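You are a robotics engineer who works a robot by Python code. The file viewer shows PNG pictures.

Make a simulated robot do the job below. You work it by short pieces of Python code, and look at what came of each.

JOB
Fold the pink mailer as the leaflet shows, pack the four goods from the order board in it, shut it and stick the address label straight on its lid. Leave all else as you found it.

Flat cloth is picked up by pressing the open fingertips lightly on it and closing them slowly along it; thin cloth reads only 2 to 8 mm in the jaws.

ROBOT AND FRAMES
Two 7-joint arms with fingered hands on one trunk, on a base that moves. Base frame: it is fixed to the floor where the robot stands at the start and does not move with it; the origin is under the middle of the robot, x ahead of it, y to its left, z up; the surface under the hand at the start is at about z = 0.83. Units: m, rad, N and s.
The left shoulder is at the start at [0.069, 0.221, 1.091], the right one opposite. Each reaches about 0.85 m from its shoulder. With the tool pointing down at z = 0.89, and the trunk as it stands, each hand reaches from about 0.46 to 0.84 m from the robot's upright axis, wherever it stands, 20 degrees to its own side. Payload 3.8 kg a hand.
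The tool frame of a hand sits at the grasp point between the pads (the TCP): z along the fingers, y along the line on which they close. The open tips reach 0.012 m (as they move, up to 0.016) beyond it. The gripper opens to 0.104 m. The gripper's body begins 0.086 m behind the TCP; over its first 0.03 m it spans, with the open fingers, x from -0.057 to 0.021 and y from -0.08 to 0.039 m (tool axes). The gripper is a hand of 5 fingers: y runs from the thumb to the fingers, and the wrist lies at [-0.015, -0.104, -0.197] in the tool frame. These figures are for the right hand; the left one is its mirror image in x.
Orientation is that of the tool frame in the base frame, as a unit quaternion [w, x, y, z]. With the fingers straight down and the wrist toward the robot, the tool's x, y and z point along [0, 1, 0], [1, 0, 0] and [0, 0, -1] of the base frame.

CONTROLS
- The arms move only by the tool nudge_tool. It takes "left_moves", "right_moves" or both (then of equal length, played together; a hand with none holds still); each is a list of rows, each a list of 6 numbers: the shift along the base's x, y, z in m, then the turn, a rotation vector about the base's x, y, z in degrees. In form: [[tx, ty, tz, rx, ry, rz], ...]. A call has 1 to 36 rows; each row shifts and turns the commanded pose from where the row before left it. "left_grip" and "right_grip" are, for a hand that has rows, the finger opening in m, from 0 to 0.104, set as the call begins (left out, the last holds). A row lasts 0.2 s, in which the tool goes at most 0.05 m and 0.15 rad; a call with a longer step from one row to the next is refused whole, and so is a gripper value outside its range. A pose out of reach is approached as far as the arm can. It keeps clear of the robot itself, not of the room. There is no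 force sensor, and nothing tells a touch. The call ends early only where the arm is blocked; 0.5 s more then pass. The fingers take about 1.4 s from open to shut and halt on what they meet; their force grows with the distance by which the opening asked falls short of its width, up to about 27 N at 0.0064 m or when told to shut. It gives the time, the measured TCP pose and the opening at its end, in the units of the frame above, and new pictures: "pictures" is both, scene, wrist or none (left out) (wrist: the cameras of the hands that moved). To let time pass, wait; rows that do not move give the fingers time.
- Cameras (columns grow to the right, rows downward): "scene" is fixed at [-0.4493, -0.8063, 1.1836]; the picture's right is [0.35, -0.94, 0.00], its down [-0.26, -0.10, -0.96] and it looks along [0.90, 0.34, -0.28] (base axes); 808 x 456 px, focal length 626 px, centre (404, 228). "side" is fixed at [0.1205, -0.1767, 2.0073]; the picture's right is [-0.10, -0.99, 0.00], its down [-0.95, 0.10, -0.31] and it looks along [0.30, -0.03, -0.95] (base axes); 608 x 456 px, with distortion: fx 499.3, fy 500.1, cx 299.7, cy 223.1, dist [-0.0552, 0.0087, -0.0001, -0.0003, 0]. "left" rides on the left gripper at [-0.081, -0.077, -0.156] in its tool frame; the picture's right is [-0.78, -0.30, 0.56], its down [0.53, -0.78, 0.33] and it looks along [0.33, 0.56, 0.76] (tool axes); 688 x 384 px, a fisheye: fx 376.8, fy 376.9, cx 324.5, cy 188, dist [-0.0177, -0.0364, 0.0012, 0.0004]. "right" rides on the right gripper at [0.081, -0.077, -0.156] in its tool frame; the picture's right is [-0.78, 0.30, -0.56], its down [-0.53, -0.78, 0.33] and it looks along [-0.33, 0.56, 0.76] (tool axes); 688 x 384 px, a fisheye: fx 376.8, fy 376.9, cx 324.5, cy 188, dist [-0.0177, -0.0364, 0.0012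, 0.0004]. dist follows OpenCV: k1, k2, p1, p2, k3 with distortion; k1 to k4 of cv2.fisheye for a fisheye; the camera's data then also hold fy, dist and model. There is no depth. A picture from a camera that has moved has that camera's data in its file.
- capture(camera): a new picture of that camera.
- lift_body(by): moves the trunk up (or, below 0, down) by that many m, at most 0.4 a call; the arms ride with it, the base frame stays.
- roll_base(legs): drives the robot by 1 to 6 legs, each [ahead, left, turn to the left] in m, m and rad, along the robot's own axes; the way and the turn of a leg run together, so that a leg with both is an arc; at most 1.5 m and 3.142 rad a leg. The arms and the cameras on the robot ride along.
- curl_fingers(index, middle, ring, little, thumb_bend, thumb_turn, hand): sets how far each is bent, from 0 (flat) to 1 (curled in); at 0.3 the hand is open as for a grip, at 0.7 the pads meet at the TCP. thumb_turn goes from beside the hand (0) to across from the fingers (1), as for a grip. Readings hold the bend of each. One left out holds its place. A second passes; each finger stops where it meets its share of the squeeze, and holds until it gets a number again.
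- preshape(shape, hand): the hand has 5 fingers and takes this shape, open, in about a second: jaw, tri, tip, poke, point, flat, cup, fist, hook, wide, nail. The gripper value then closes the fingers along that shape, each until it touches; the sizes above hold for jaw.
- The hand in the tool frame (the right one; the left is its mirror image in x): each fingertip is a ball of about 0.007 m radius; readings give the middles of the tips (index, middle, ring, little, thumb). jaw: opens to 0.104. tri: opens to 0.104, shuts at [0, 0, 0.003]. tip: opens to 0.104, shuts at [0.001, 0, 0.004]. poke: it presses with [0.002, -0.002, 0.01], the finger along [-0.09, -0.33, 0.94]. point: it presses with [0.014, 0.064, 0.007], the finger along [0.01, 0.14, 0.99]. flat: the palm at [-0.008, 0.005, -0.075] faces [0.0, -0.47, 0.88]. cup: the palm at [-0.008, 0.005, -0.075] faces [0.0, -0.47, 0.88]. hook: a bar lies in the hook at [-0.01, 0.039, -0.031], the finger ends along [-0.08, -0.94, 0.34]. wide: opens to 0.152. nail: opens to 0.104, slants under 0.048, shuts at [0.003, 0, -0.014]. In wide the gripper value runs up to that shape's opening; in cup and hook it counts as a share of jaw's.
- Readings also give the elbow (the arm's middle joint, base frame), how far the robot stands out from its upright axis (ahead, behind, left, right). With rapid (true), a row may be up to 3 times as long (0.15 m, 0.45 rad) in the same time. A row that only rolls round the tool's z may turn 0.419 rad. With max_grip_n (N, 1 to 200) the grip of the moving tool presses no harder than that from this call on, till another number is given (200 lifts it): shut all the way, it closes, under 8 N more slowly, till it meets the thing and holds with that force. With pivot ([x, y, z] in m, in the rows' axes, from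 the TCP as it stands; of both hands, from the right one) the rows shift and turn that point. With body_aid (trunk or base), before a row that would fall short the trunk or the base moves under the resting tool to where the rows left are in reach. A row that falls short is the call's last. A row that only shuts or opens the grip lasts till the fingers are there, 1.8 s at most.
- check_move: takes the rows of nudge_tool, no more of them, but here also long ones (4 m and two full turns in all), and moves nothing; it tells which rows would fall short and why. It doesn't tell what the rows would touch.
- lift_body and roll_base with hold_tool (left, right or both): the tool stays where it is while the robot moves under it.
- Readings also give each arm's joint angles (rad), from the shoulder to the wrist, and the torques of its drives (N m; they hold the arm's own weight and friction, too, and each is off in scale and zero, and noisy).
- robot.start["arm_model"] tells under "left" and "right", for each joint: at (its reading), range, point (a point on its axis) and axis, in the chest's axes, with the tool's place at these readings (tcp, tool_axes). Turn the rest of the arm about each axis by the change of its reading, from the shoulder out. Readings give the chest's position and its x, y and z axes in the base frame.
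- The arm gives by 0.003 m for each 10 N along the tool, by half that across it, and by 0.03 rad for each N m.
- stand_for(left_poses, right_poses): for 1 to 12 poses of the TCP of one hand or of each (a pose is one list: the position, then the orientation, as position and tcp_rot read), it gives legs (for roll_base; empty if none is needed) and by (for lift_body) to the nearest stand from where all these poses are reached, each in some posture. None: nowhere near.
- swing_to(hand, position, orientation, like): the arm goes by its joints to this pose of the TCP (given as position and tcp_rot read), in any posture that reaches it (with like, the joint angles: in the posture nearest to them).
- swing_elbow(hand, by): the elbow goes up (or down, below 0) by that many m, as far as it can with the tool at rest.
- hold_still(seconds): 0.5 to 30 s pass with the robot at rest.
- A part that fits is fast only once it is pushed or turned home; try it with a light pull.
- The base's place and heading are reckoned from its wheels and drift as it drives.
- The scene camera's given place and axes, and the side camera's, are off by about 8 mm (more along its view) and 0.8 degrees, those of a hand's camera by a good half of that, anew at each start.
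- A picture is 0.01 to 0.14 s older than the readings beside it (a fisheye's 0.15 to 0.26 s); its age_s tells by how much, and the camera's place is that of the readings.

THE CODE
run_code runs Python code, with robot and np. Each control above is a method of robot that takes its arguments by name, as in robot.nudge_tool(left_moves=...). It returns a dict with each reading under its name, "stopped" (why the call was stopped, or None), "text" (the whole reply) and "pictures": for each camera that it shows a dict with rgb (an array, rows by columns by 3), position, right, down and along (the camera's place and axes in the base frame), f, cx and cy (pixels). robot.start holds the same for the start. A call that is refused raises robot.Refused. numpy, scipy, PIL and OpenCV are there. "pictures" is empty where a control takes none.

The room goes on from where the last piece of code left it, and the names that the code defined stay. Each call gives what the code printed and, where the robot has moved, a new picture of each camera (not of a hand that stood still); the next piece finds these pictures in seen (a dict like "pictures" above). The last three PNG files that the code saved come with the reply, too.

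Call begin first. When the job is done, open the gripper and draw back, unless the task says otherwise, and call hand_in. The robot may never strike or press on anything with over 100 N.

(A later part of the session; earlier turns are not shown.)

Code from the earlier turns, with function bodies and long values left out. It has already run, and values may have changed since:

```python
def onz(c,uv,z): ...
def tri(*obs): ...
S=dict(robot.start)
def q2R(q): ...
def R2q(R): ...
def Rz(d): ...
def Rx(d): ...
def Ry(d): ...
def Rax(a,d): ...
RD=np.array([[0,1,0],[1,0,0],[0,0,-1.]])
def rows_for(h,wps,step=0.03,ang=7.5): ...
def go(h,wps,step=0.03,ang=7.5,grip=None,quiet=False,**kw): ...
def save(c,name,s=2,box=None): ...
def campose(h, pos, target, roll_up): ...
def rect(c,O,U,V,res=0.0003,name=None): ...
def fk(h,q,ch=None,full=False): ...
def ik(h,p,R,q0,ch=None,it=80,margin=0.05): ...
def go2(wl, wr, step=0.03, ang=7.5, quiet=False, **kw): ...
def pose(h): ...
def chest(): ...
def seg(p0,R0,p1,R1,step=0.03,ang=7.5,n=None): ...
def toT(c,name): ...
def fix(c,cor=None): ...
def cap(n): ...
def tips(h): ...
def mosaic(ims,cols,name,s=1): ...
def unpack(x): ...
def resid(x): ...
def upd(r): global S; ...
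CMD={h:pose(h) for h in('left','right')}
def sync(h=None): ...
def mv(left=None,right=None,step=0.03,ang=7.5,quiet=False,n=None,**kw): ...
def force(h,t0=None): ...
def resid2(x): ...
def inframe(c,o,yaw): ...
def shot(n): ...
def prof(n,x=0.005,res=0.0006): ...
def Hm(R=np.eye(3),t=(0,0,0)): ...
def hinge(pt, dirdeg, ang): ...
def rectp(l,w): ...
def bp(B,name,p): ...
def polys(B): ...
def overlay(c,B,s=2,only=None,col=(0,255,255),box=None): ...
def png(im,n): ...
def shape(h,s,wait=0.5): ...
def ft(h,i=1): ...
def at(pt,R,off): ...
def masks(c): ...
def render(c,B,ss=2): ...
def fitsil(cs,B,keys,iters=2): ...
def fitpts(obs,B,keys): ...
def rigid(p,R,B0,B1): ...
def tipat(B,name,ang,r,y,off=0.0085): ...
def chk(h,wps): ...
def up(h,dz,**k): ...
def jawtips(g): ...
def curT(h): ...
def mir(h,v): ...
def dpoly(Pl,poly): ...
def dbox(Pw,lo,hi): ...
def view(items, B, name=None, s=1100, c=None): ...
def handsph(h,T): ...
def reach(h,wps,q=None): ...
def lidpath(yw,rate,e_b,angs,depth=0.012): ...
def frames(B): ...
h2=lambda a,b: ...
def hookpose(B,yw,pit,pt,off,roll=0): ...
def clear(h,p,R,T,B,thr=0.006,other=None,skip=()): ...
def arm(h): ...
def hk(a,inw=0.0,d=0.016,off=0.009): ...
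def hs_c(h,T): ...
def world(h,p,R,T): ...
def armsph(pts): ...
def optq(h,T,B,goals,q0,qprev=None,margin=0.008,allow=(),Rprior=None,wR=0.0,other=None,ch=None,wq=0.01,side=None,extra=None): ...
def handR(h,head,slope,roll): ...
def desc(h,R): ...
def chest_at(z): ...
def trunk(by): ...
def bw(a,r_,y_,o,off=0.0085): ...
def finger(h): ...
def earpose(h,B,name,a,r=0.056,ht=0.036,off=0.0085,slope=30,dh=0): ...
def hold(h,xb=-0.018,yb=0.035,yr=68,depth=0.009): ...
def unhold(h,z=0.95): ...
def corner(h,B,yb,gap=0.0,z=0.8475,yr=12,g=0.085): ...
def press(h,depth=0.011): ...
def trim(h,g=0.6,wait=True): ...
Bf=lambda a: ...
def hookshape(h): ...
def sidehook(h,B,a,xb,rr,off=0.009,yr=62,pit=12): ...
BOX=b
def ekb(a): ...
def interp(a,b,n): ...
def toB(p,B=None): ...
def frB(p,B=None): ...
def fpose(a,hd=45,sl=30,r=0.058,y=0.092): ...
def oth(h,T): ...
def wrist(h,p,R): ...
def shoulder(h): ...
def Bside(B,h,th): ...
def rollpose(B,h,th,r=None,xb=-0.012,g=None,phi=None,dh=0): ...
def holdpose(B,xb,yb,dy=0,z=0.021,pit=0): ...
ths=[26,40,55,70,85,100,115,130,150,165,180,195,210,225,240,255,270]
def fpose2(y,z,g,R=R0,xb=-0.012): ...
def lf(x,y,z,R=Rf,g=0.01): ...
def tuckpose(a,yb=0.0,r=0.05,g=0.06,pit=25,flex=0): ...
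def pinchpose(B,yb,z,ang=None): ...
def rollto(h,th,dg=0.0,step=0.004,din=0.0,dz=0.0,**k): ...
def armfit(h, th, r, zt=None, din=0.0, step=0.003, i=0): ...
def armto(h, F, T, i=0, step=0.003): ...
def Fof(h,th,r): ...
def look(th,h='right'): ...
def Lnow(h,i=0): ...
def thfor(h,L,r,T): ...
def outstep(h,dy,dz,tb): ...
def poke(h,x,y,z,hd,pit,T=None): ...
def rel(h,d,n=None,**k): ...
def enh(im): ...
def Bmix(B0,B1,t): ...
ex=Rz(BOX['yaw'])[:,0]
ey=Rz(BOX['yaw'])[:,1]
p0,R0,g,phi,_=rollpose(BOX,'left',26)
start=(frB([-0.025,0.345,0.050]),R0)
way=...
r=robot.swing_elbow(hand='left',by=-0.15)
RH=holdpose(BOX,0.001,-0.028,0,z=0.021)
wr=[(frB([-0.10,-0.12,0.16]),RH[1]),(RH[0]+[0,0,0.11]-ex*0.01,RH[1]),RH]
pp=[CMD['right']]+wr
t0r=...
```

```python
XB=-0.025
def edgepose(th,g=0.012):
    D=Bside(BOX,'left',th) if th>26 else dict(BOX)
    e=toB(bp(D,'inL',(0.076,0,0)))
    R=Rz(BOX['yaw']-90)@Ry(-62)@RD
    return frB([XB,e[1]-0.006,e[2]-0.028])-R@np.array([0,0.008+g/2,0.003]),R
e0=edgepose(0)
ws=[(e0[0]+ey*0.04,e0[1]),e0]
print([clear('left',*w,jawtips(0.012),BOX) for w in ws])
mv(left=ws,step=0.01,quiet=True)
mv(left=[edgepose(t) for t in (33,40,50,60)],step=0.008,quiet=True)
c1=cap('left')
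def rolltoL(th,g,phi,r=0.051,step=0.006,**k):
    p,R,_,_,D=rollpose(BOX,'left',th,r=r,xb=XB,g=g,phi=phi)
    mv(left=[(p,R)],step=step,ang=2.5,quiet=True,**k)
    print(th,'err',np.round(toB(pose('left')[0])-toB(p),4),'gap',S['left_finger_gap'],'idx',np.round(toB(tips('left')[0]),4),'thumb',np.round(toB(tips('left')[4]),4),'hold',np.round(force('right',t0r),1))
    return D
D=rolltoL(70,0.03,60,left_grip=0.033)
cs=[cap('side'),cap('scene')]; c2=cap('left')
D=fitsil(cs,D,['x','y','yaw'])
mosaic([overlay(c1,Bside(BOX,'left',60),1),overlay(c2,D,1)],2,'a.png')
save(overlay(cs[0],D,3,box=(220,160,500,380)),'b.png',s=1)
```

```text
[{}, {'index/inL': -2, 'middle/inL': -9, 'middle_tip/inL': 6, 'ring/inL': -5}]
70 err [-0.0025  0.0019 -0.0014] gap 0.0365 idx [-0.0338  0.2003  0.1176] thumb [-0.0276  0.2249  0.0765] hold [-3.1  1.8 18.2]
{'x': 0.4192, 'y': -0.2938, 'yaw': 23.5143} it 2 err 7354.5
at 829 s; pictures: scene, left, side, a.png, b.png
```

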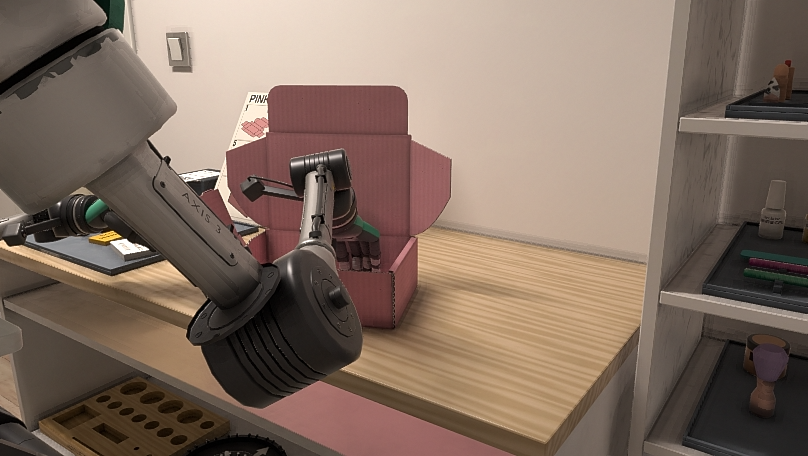

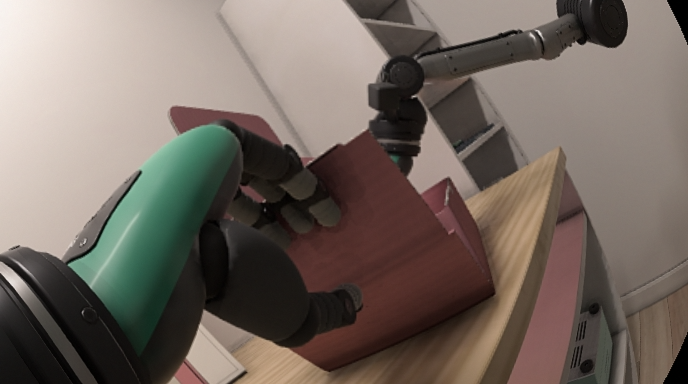

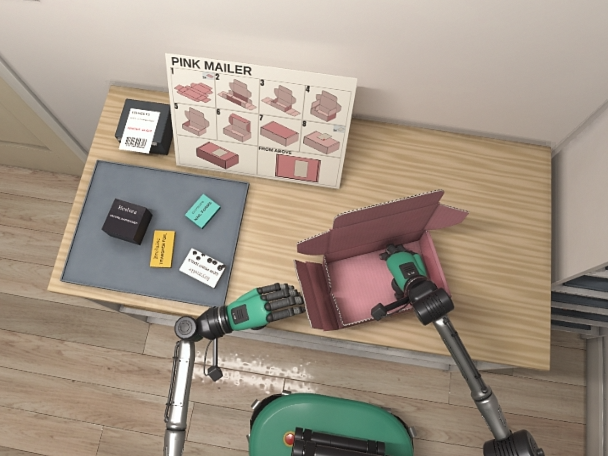

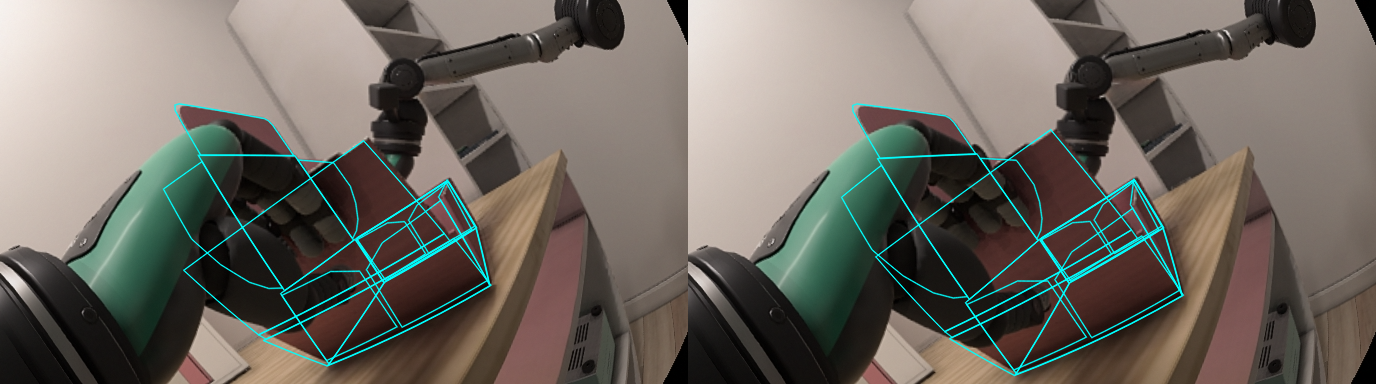

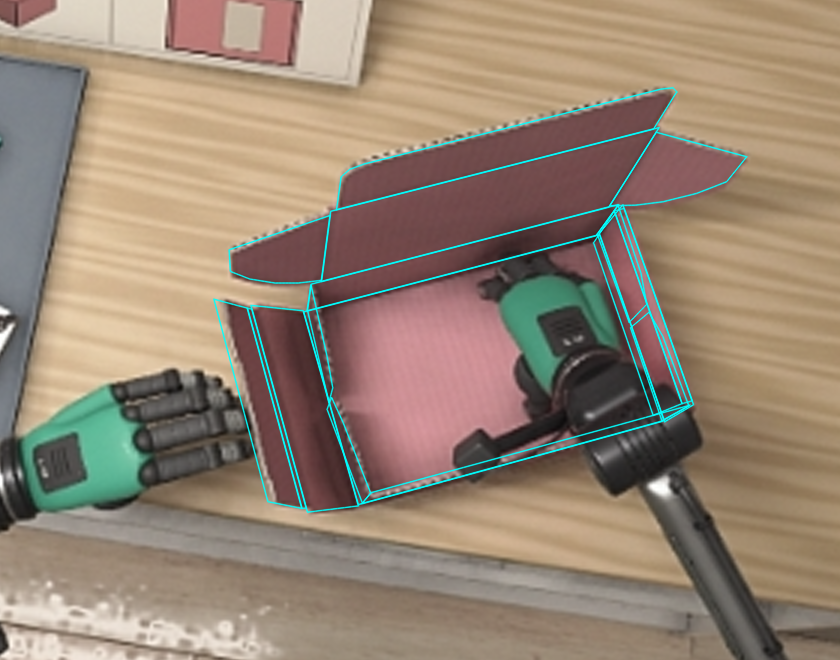

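```python
D=rolltoL(85,0.059,58,left_grip=0.061)
c1=cap('side')
D=rolltoL(100,0.059,56)
D=rolltoL(112,0.059,53)
cs=[cap('side'),cap('scene')]; cr=cap('right')
mosaic([overlay(c1,Bside(BOX,'left',85),4,box=(270,200,400,350),only=['wingL','inL']),overlay(cs[0],D,4,box=(270,200,400,350),only=['wingL','inL']),overlay(cr,D,2,box=(0,0,300,300),only=['wingL','inL','sideL'])],3,'a.png')
```

```text
85 err [-0.0004  0.0013 -0.0009] gap 0.0608 idx [-0.0313  0.1674  0.1325] thumb [-0.0258  0.2081  0.0683] hold [-2.6  2.  17.5]
100 err [-0.0008  0.0018 -0.0001] gap 0.0601 idx [-0.0318  0.1321  0.1391] thumb [-0.0262  0.1753  0.0766] hold [-2.   2.5 17. ]
112 err [-0.0013  0.0028 -0.0006] gap 0.0614 idx [-0.0324  0.1155  0.1382] thumb [-0.0265  0.1622  0.0772] hold [-2.8  1.9 17.6]
at 834 s; pictures: scene, left, side, a.png
```

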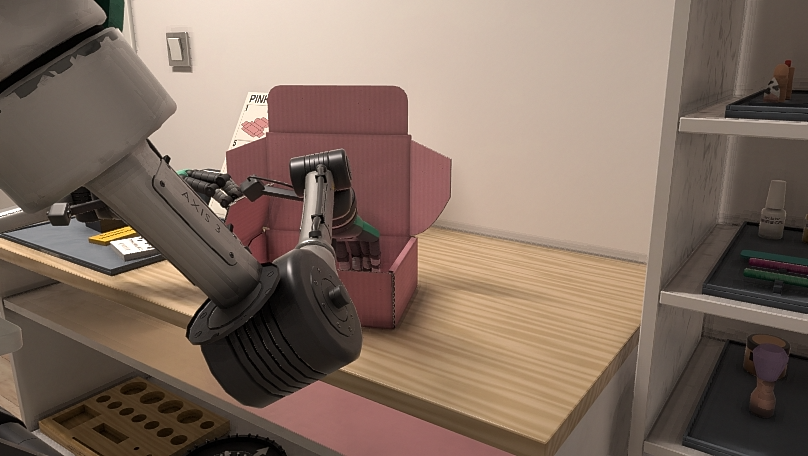

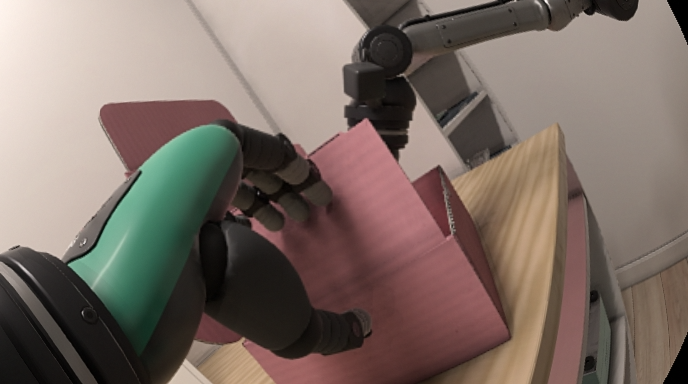

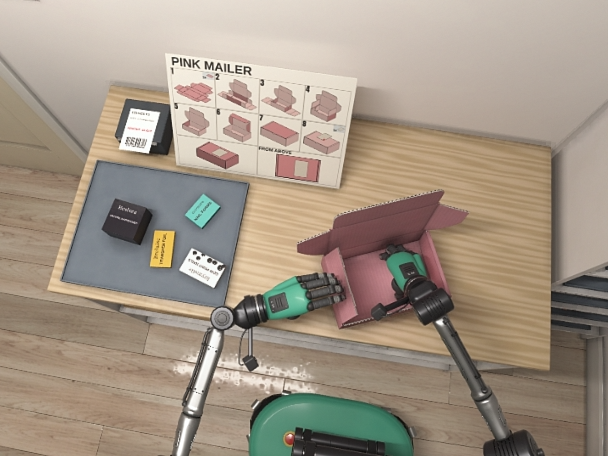

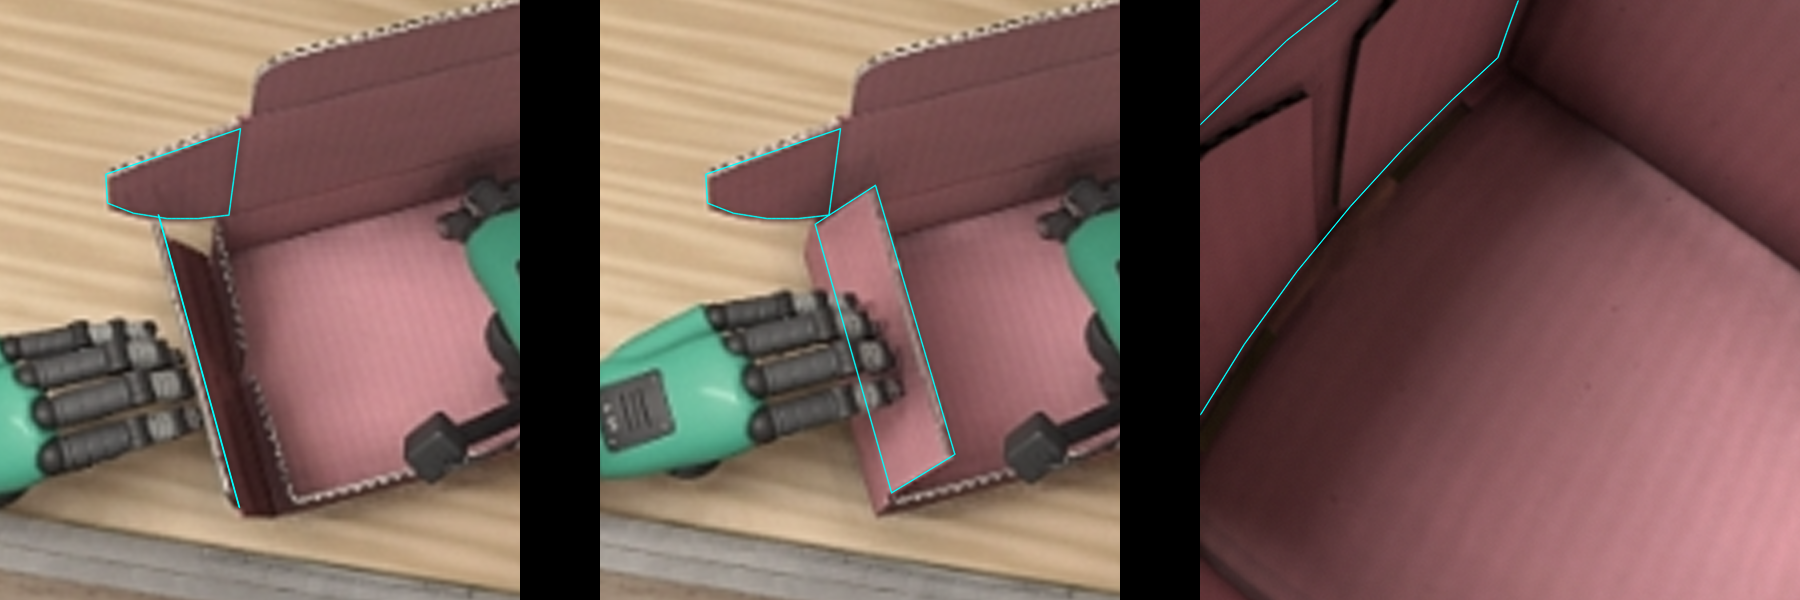

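```python
for th,phi in ((130,49),(150,43),(165,35),(180,28)):
    D=rolltoL(th,0.06,phi,step=0.005)
c1=cap('left')
for th,phi in ((192,26),(204,26.5)):
    D=rolltoL(th,0.06,phi,step=0.004)
def lookL(th):
    cl=cap('left'); cr=cap('right'); D=Bside(BOX,'left',th)
    mosaic([overlay(cl,D,2,box=(230,130,574,380),only=['front','sideL','inL']),overlay(cr,D,2,box=(0,0,344,250),only=['front','sideL','inL'])],2,'a.png')
lookL(204)
save(overlay(c1,Bside(BOX,'left',180),2,box=(230,130,574,380),only=['front','sideL','inL']),'b.png',s=1)
```

```text
130 err [ 0.      0.0022 -0.0008] gap 0.0601 idx [-0.0309  0.099   0.1313] thumb [-0.0254  0.1499  0.0737] hold [-3.7  0.7 18.3]
150 err [-0.0003  0.0016 -0.0007] gap 0.0602 idx [-0.0321  0.0841  0.1178] thumb [-0.0256  0.1402  0.0673] hold [-2.4  2.2 17.3]
165 err [-0.0004  0.0013 -0.0012] gap 0.0604 idx [-0.032   0.076   0.1053] thumb [-0.0259  0.1386  0.0631] hold [-3.5  1.4 17.9]
180 err [ 0.0012  0.0009 -0.0007] gap 0.0598 idx [-0.0304  0.0711  0.0923] thumb [-0.0243  0.1384  0.0581] hold [-2.9  1.6 17.6]
192 err [ 0.0007  0.0006 -0.0004] gap 0.0599 idx [-0.031   0.0696  0.0814] thumb [-0.0247  0.138   0.0492] hold [-2.3  2.7 17.6]
204 err [-0.0004  0.0021 -0.0006] gap 0.0597 idx [-0.0326  0.0711  0.07  ] thumb [-0.0258  0.1405  0.0373] hold [-3.3  1.6 17.9]
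at 840 s; pictures: scene, left, side, a.png, b.png
```

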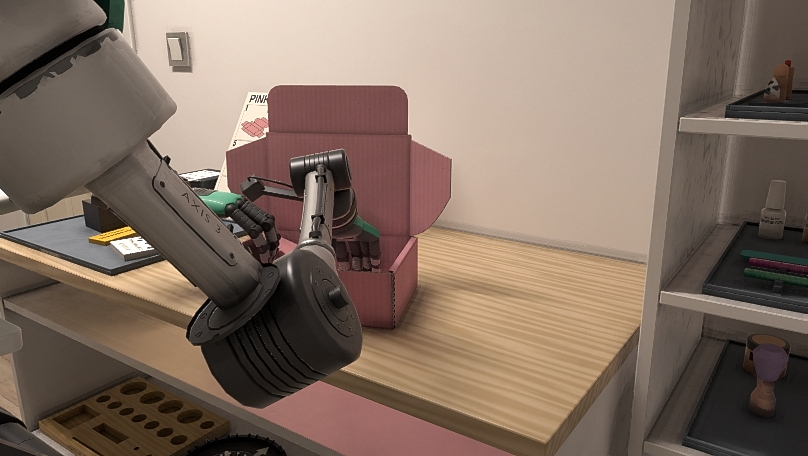

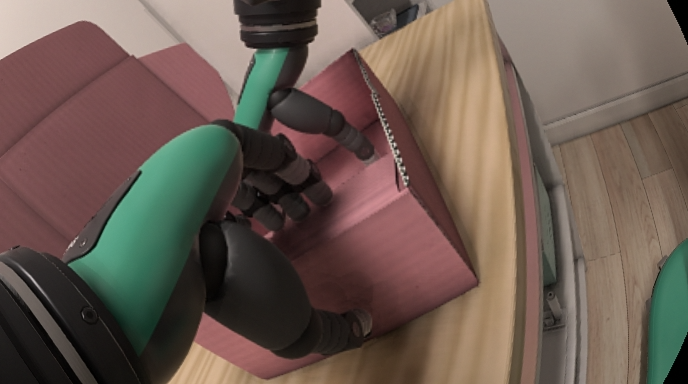

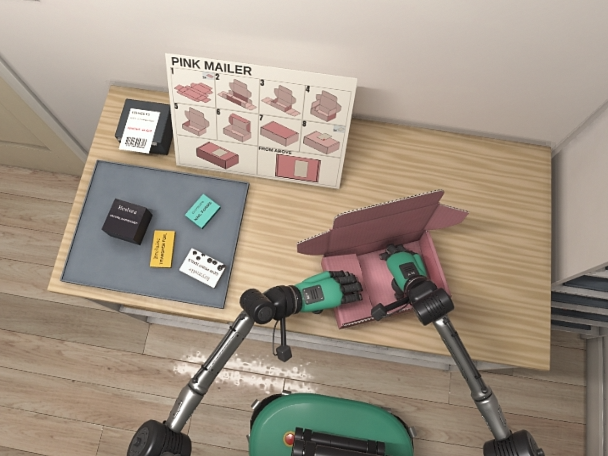

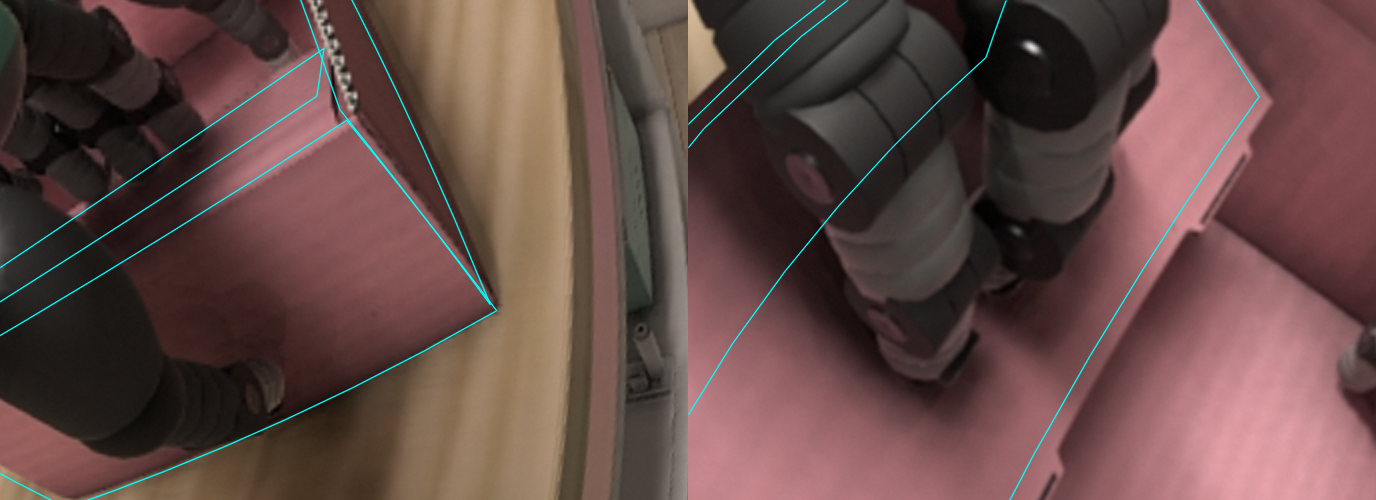

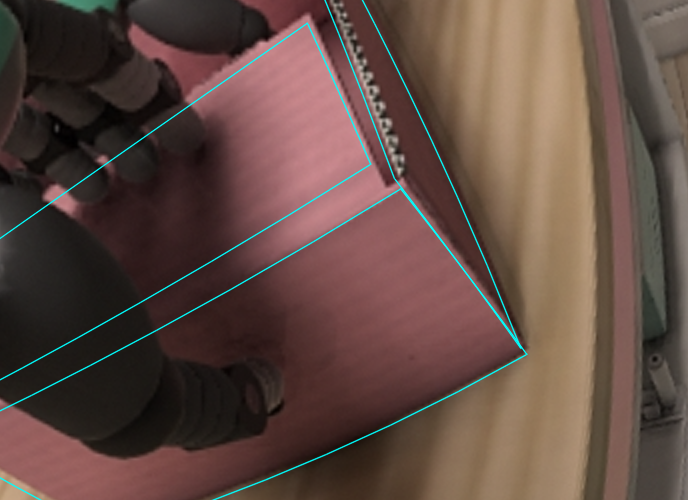

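```python
print(S['left_bend'])
armto('left',Fof('left',210,0.053),(0.1365,0.029))
for b,zt in ((0.53,0.032),(0.585,0.031),(0.64,0.030),(0.695,0.029)):
    upd(robot.curl_fingers(index=b,middle=b,ring=b,little=b-0.04,hand='left'))
    L=min(Lnow('left',0),Lnow('left',1)); th=thfor('left',L,0.053,(0.136,zt))
    print('L',round(Lnow('left',0),4),round(Lnow('left',1),4),th,S['left_bend'])
    armto('left',Fof('left',th,0.053),(0.136,zt))
print(force('right',t0r)); lookL(th)
```

```text
[0.47, 0.47, 0.47, 0.47, 0.47, 1.0]
turn -3.1 tips [[0.0668, 0.0654], [0.0666, 0.0649], [0.0689, 0.0696], [0.0727, 0.0802], [0.1342, 0.0286]] [0.46, 0.47, 0.47, 0.47, 0.47, 1.0] err [ 0.0009 -0.0002 -0.0009]
L 0.0667 0.0685 222 [0.53, 0.53, 0.53, 0.49, 0.48, 1.0]
turn 8.9 tips [[0.0741, 0.0556], [0.0743, 0.0562], [0.0751, 0.0597], [0.0727, 0.0736], [0.1376, 0.0332]] [0.53, 0.53, 0.53, 0.49, 0.49, 1.0] err [ 0.001   0.0007 -0.0002]
L 0.0588 0.0594 232 [0.59, 0.59, 0.58, 0.54, 0.5, 1.0]
turn 4.4 tips [[0.0808, 0.0465], [0.081, 0.0476], [0.0788, 0.0518], [0.0754, 0.0656], [0.1374, 0.0311]] [0.6, 0.6, 0.58, 0.54, 0.5, 1.0] err [ 0.0013  0.0012 -0.0005]
L 0.0583 0.0581 233 [0.6, 0.61, 0.63, 0.6, 0.53, 1.0]
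turn 0.5 tips [[0.0797, 0.0463], [0.0789, 0.0459], [0.0847, 0.0479], [0.0815, 0.0614], [0.1361, 0.0303]] [0.61, 0.6, 0.63, 0.6, 0.53, 1.0] err [-0.0009  0.0016  0.0004]
L 0.0465 0.0431 252 [0.69, 0.7, 0.68, 0.65, 0.55, 1.0]
turn 7.7 tips [[0.0893, 0.0351], [0.0935, 0.0351], [0.0896, 0.0385], [0.0839, 0.0518], [0.1355, 0.0297]] [0.69, 0.71, 0.69, 0.65, 0.55, 1.0] err [ 0.0009 -0.0006 -0.0007]
[-3.8736  1.689  18.1939]
at 852 s; pictures: scene, left, side, a.png
```

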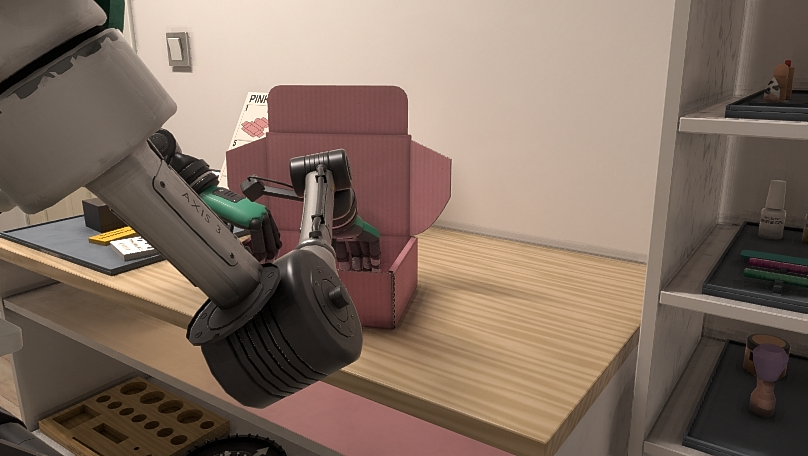

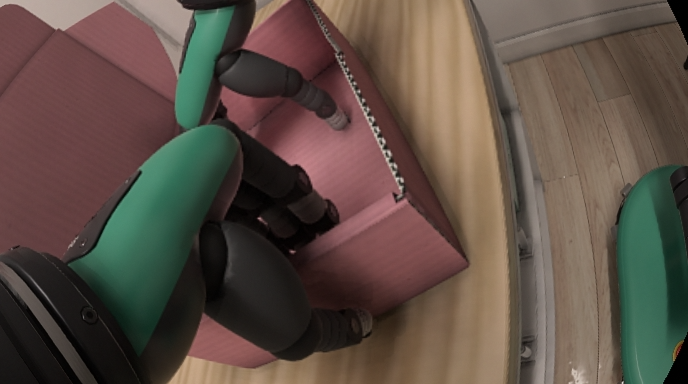

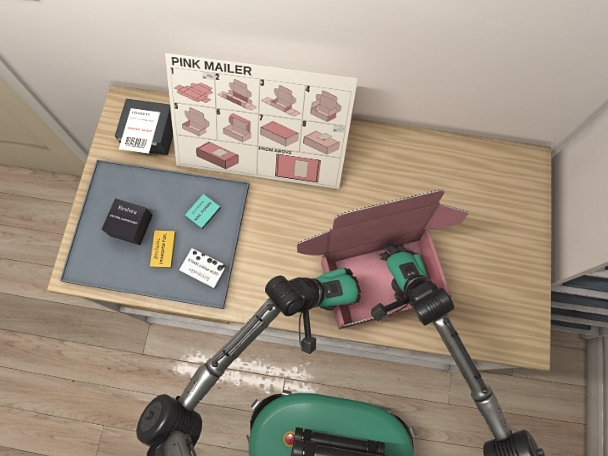

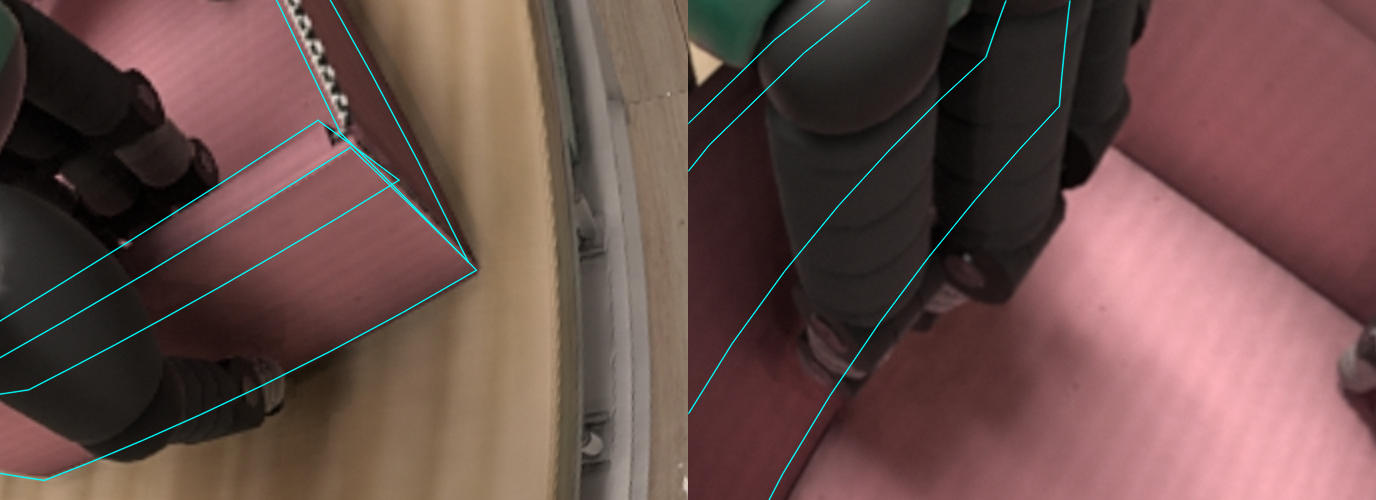

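```python
rel('left',ey*0.005+[0,0,-0.003])
upd(robot.curl_fingers(thumb_bend=0.25,hand='left'))
upd(robot.curl_fingers(thumb_turn=0.0,thumb_bend=0.1,hand='left'))
print('thumb',np.round(toB(tips('left')[4]),4),np.round([toB(t)[1:] for t in tips('left')[:4]],4).tolist(),np.round(toB(pose('left')[0]),4))
ims=[cap('left')['rgb'][100:384,250:560]]
for b in (0.765,0.83):
    y=max(toB(t)[1] for t in tips('left')[:3])
    rel('left',ey*(0.096-y)+[0,0,-0.004])
    upd(robot.curl_fingers(index=b,middle=b,ring=min(b,0.79),little=min(b-0.04,0.77),hand='left'))
    print(b,S['left_bend'],np.round([toB(t)[1:] for t in tips('left')[:4]],4).tolist(),np.round(toB(pose('left')[0]),4))
ims.append(cap('left')['rgb'][100:384,250:560])
ims.append(enh(cap('right')['rgb'][0:284,0:310]))
mosaic(ims,3,'a.png',s=2)
```

```text
thumb [-0.0672  0.1784  0.039 ] [[0.0935, 0.0338], [0.0956, 0.0325], [0.0939, 0.0374], [0.0882, 0.0507]] [-0.0249  0.1022  0.0367]
0.765 [0.76, 0.75, 0.76, 0.72, 0.18, 0.04] [[0.1073, 0.0342], [0.1071, 0.0313], [0.109, 0.0384], [0.0979, 0.0439]] [-0.0256  0.1017  0.0298]
0.83 [0.83, 0.83, 0.79, 0.76, 0.13, 0.0] [[0.1088, 0.0455], [0.1058, 0.0485], [0.1042, 0.0428], [0.0959, 0.0469]] [-0.0258  0.0911  0.0275]
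at 859 s; pictures: scene, left, side, a.png
```

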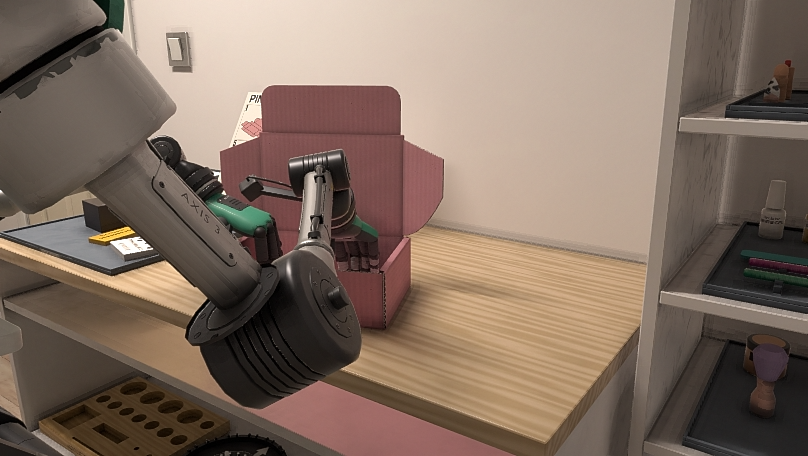

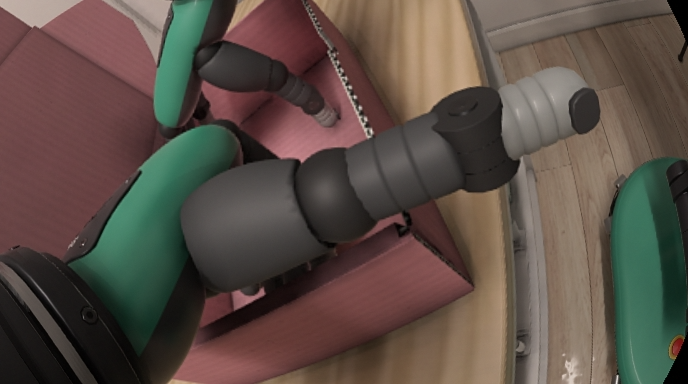

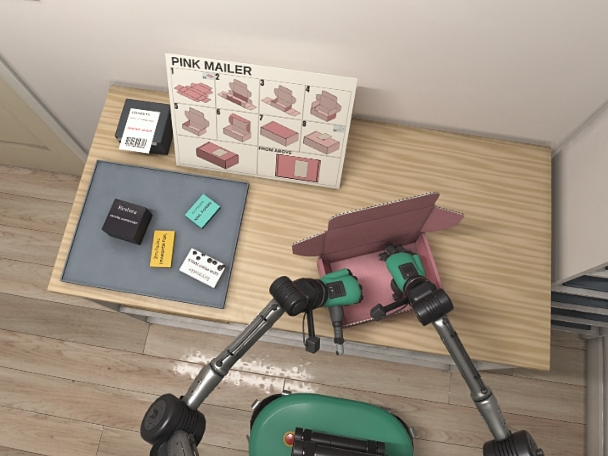

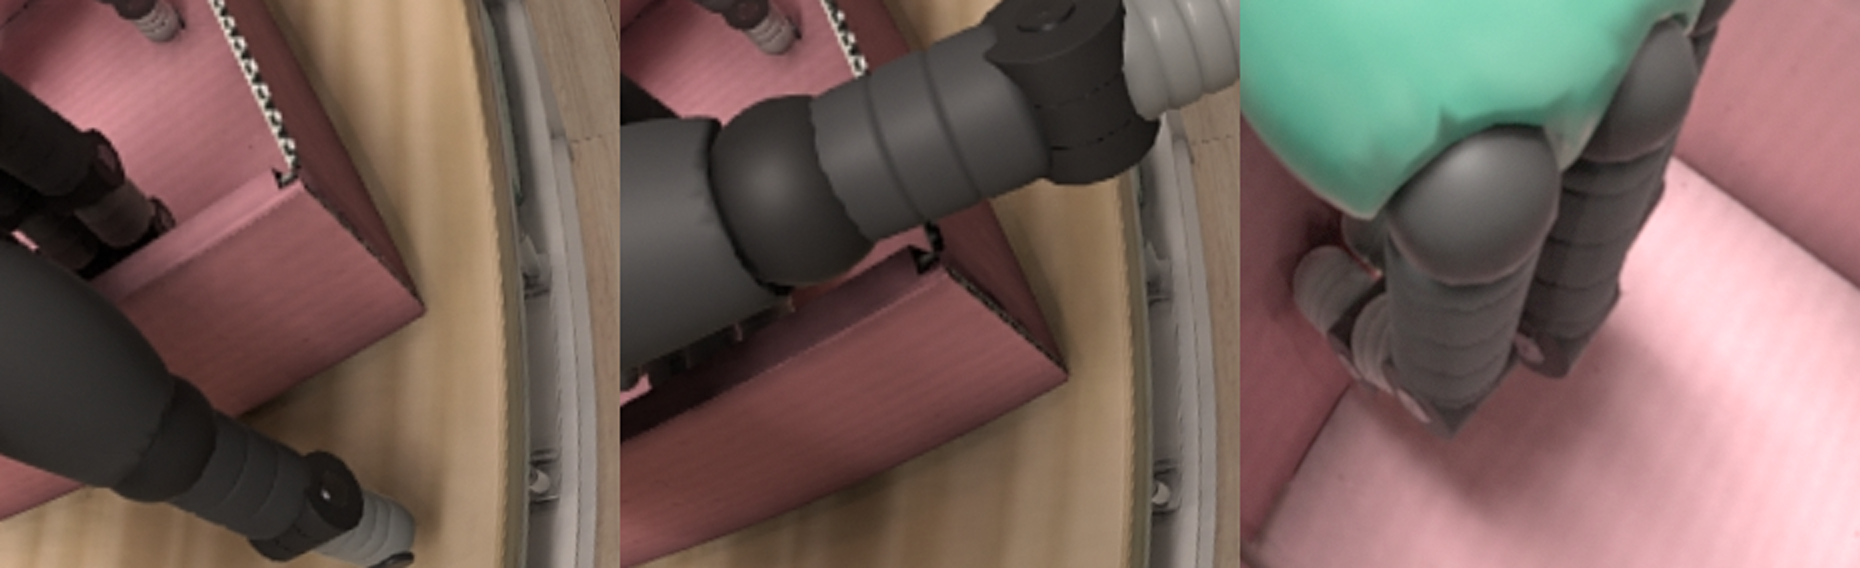

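```python
cs=[cap('side'),cap('scene')]; cr=cap('right'); cl=cap('left')
D=fitsil(cs,Bside(BOX,'left',262),['x','y','yaw'])
BOX.update(x=D['x'],y=D['y'],yaw=D['yaw'])
ex=Rz(BOX['yaw'])[:,0]; ey=Rz(BOX['yaw'])[:,1]
print(np.round([toB(t) for t in tips('left')],4).tolist(),np.round(toB(pose('left')[0]),4))
cr2=dict(cr,rgb=enh(cr['rgb']))
mosaic([overlay(cr2,D,3,box=(0,50,250,330),only=['floor','inL']),overlay(cl,D,3,box=(250,104,530,384),only=['floor','sideL','spL','front'])],2,'a.png')
```

```text
{'x': 0.412, 'y': -0.2837, 'yaw': 23.0507} it 24 err 4364.9
[[-0.03, 0.0967, 0.0455], [-0.0146, 0.0938, 0.0485], [0.0003, 0.0923, 0.0428], [0.0163, 0.0841, 0.0469], [-0.1329, 0.1315, 0.1077]] [-0.0247  0.079   0.0275]
at 859 s; pictures: a.png
```

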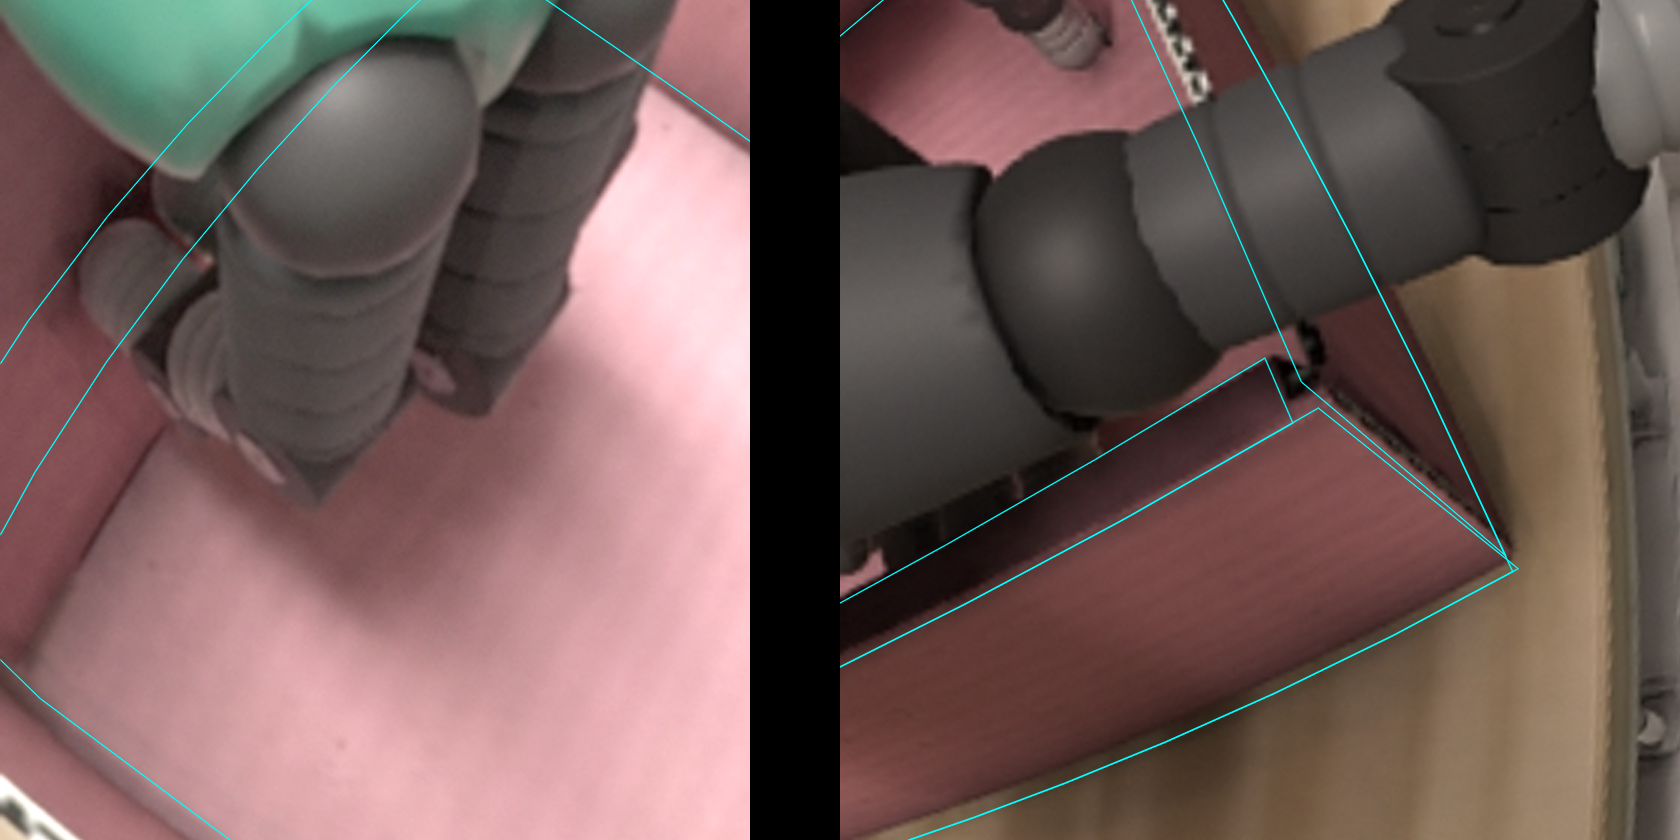

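```python
for b in (0.765,0.70,0.61):
    upd(robot.curl_fingers(index=b,middle=b,ring=b,little=b-0.04,hand='left'))
    y=max(toB(t)[1] for t in tips('left')[:3]); z=toB(tips('left')[0])[2]
    rel('left',ey*(0.089-y)+[0,0,0.0 if b>0.72 else 0.026-z])
    print(b,S['left_bend'],np.round([toB(t)[1:] for t in tips('left')[:4]],4).tolist(),np.round(toB(pose('left')[0]),4))
upd(robot.curl_fingers(thumb_turn=1.0,thumb_bend=0.2,hand='left')); upd(robot.hold_still(seconds=1.5))
print(S['left_bend'],np.round(toB(tips('left')[4]),4), np.degrees(np.arcsin(pose('left')[1][2,1])))
lookL(248)
```

```text
0.765 [0.75, 0.76, 0.76, 0.71, 0.12, 0.0] [[0.0798, 0.0306], [0.0815, 0.0337], [0.0837, 0.037], [0.073, 0.0422]] [-0.0246  0.0774  0.0271]
0.7 [0.69, 0.7, 0.7, 0.65, 0.11, 0.0] [[0.0873, 0.0236], [0.088, 0.0247], [0.0892, 0.0287], [0.0826, 0.0424]] [-0.0228  0.0964  0.0277]
0.61 [0.61, 0.61, 0.61, 0.55, 0.1, 0.0] [[0.087, 0.0256], [0.0874, 0.0252], [0.0863, 0.0307], [0.079, 0.0433]] [-0.0227  0.1052  0.0273]
[0.6, 0.61, 0.61, 0.56, 0.3, 0.94] [-0.0269  0.1729  0.019 ] 7.924245061961892
at 869 s; pictures: scene, left, side, a.png
```

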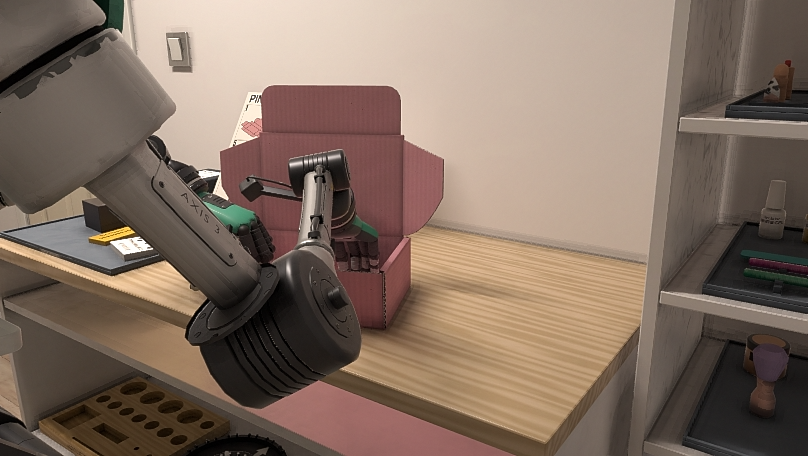

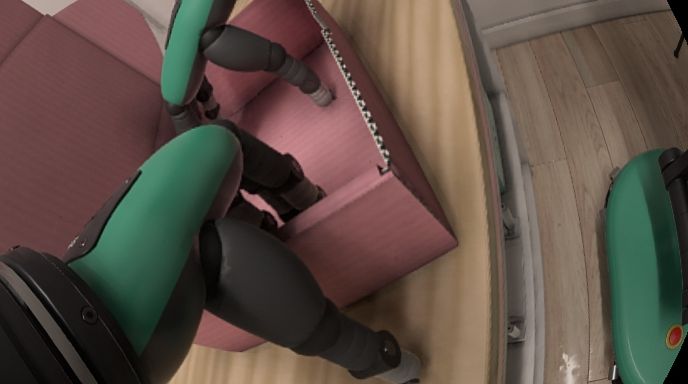

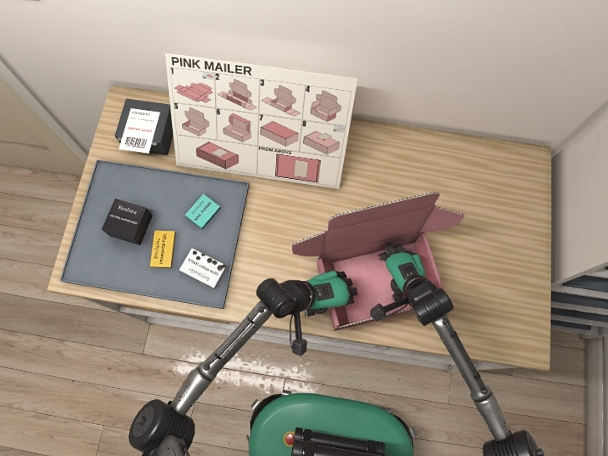

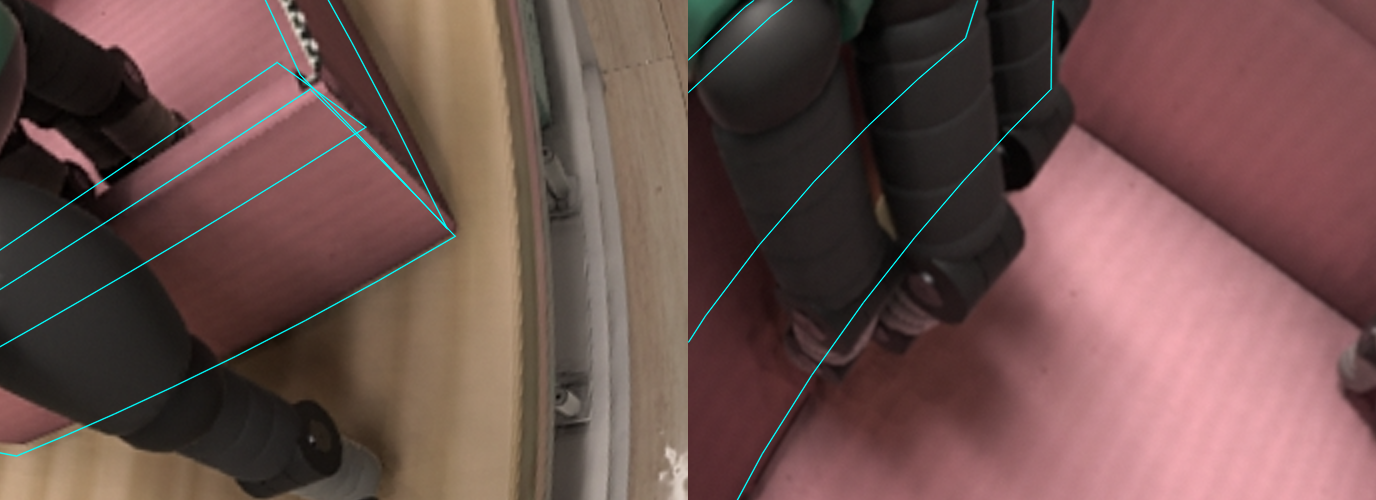

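```python
upd(robot.curl_fingers(thumb_bend=0.52,hand='left')); upd(robot.hold_still(seconds=1.0))
print(S['left_bend'],np.round(toB(tips('left')[4]),4))
rel('left',ey*0.004,n=2,left_grip=0.0,max_grip_n=200)
upd(robot.hold_still(seconds=1.0))
def st(h):
    T=np.array([toB(t) for t in tips(h)])
    print('idx',np.round(T[0,1:],4),'mid',np.round(T[1,1:],4),'thumb',np.round(T[4,1:],4),S[h+'_bend'],'tcp',np.round(toB(pose(h)[0]),4),'hold',np.round(force('right',t0r),1))
st('left')
for k in range(3):
    T=np.array([toB(t) for t in tips('left')]); mid=(T[0,1]+T[4,1])/2
    d=np.clip(mid+0.002-toB(pose('left')[0])[1],0,0.005)
    rel('left',ey*d+[0,0,0.001],n=2); upd(robot.hold_still(seconds=0.7)); st('left')
lookL(268)
```

```text
[0.62, 0.61, 0.61, 0.56, 0.53, 1.0] [-0.0227  0.1357  0.0193]
idx [0.0994 0.0273] mid [0.0984 0.0266] thumb [0.1291 0.0247] [0.69, 0.67, 0.67, 0.68, 0.59, 1.0] tcp [-0.0222  0.111   0.0284] hold [-3.8  5.6 17.4]
idx [0.1045 0.0274] mid [0.1033 0.0257] thumb [0.1285 0.0242] [0.7, 0.68, 0.68, 0.69, 0.63, 1.0] tcp [-0.0235  0.1149  0.0288] hold [-5.   5.8 18.3]
idx [0.1113 0.0273] mid [0.1115 0.0268] thumb [0.1294 0.0261] [0.7, 0.7, 0.69, 0.7, 0.65, 1.0] tcp [-0.0233  0.1191  0.0292] hold [-6.5  4.8 19.3]
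idx [0.1135 0.0259] mid [0.1132 0.0248] thumb [0.1307 0.0242] [0.7, 0.7, 0.69, 0.7, 0.65, 1.0] tcp [-0.0235  0.1202  0.0281] hold [-5.2  5.2 18.4]
at 878 s; pictures: scene, left, side, a.png
```

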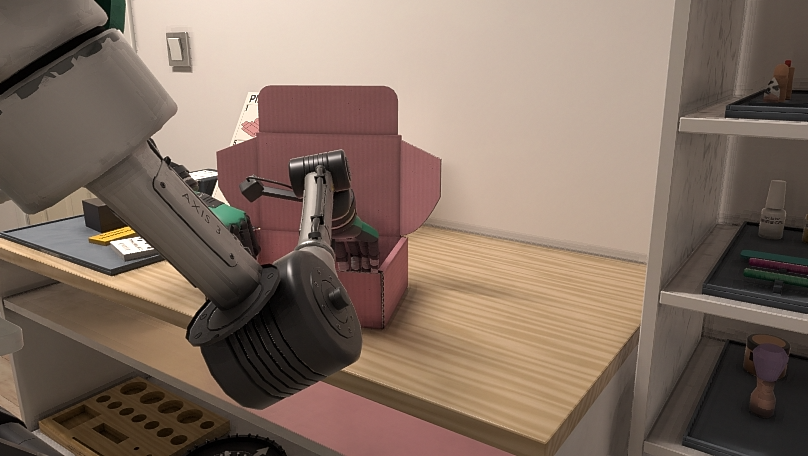

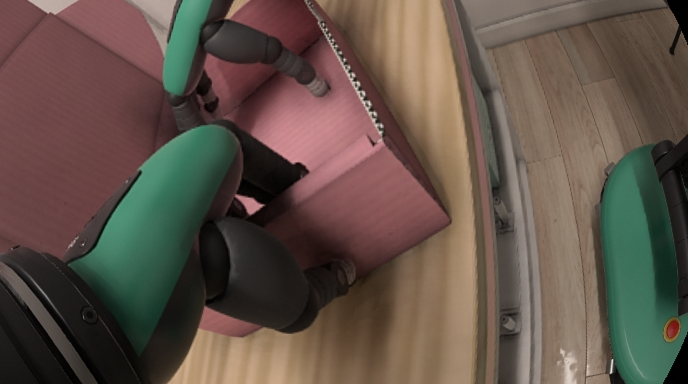

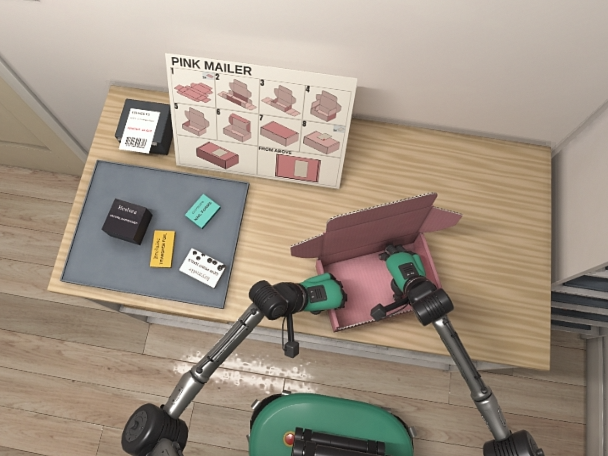

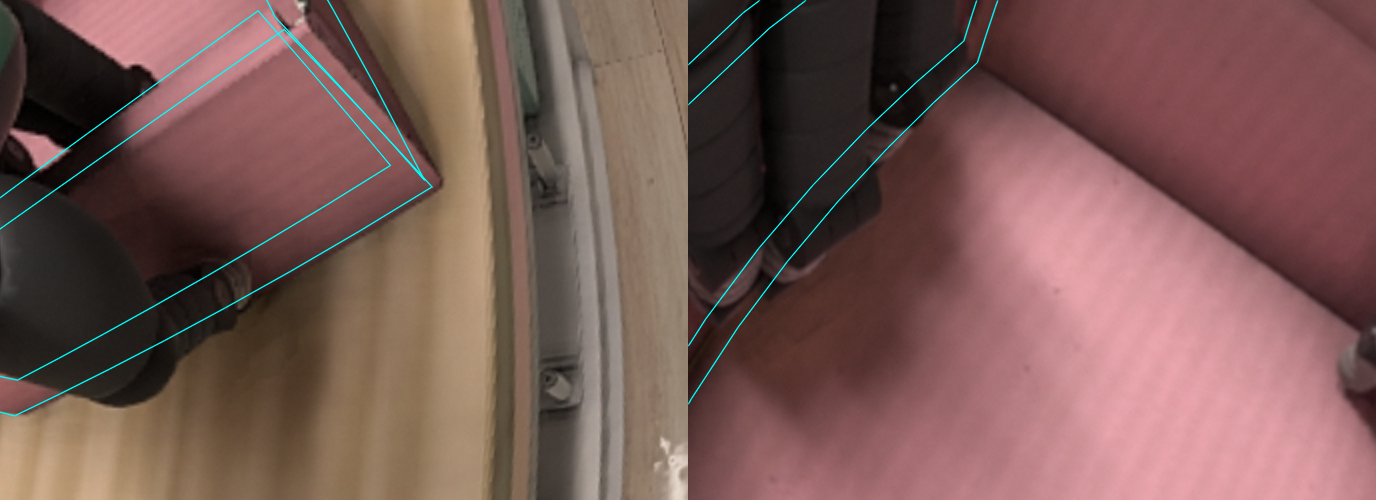

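```python
mv(left=[CMD['left']],left_grip=0.04,quiet=True)
upd(robot.hold_still(seconds=0.5))
st('left')
cr=cap('right'); cl=cap('left')
mosaic([enh(cr['rgb'][0:300,0:260]),cl['rgb'][60:360,240:500]],2,'a.png',s=3)
```

```text
idx [0.0951 0.0295] mid [0.0947 0.0315] thumb [0.1501 0.0237] [0.55, 0.54, 0.55, 0.55, 0.55, 1.0] tcp [-0.025   0.1224  0.0304] hold [-4.   5.2 17.7]
at 880 s; pictures: scene, left, side, a.png
```

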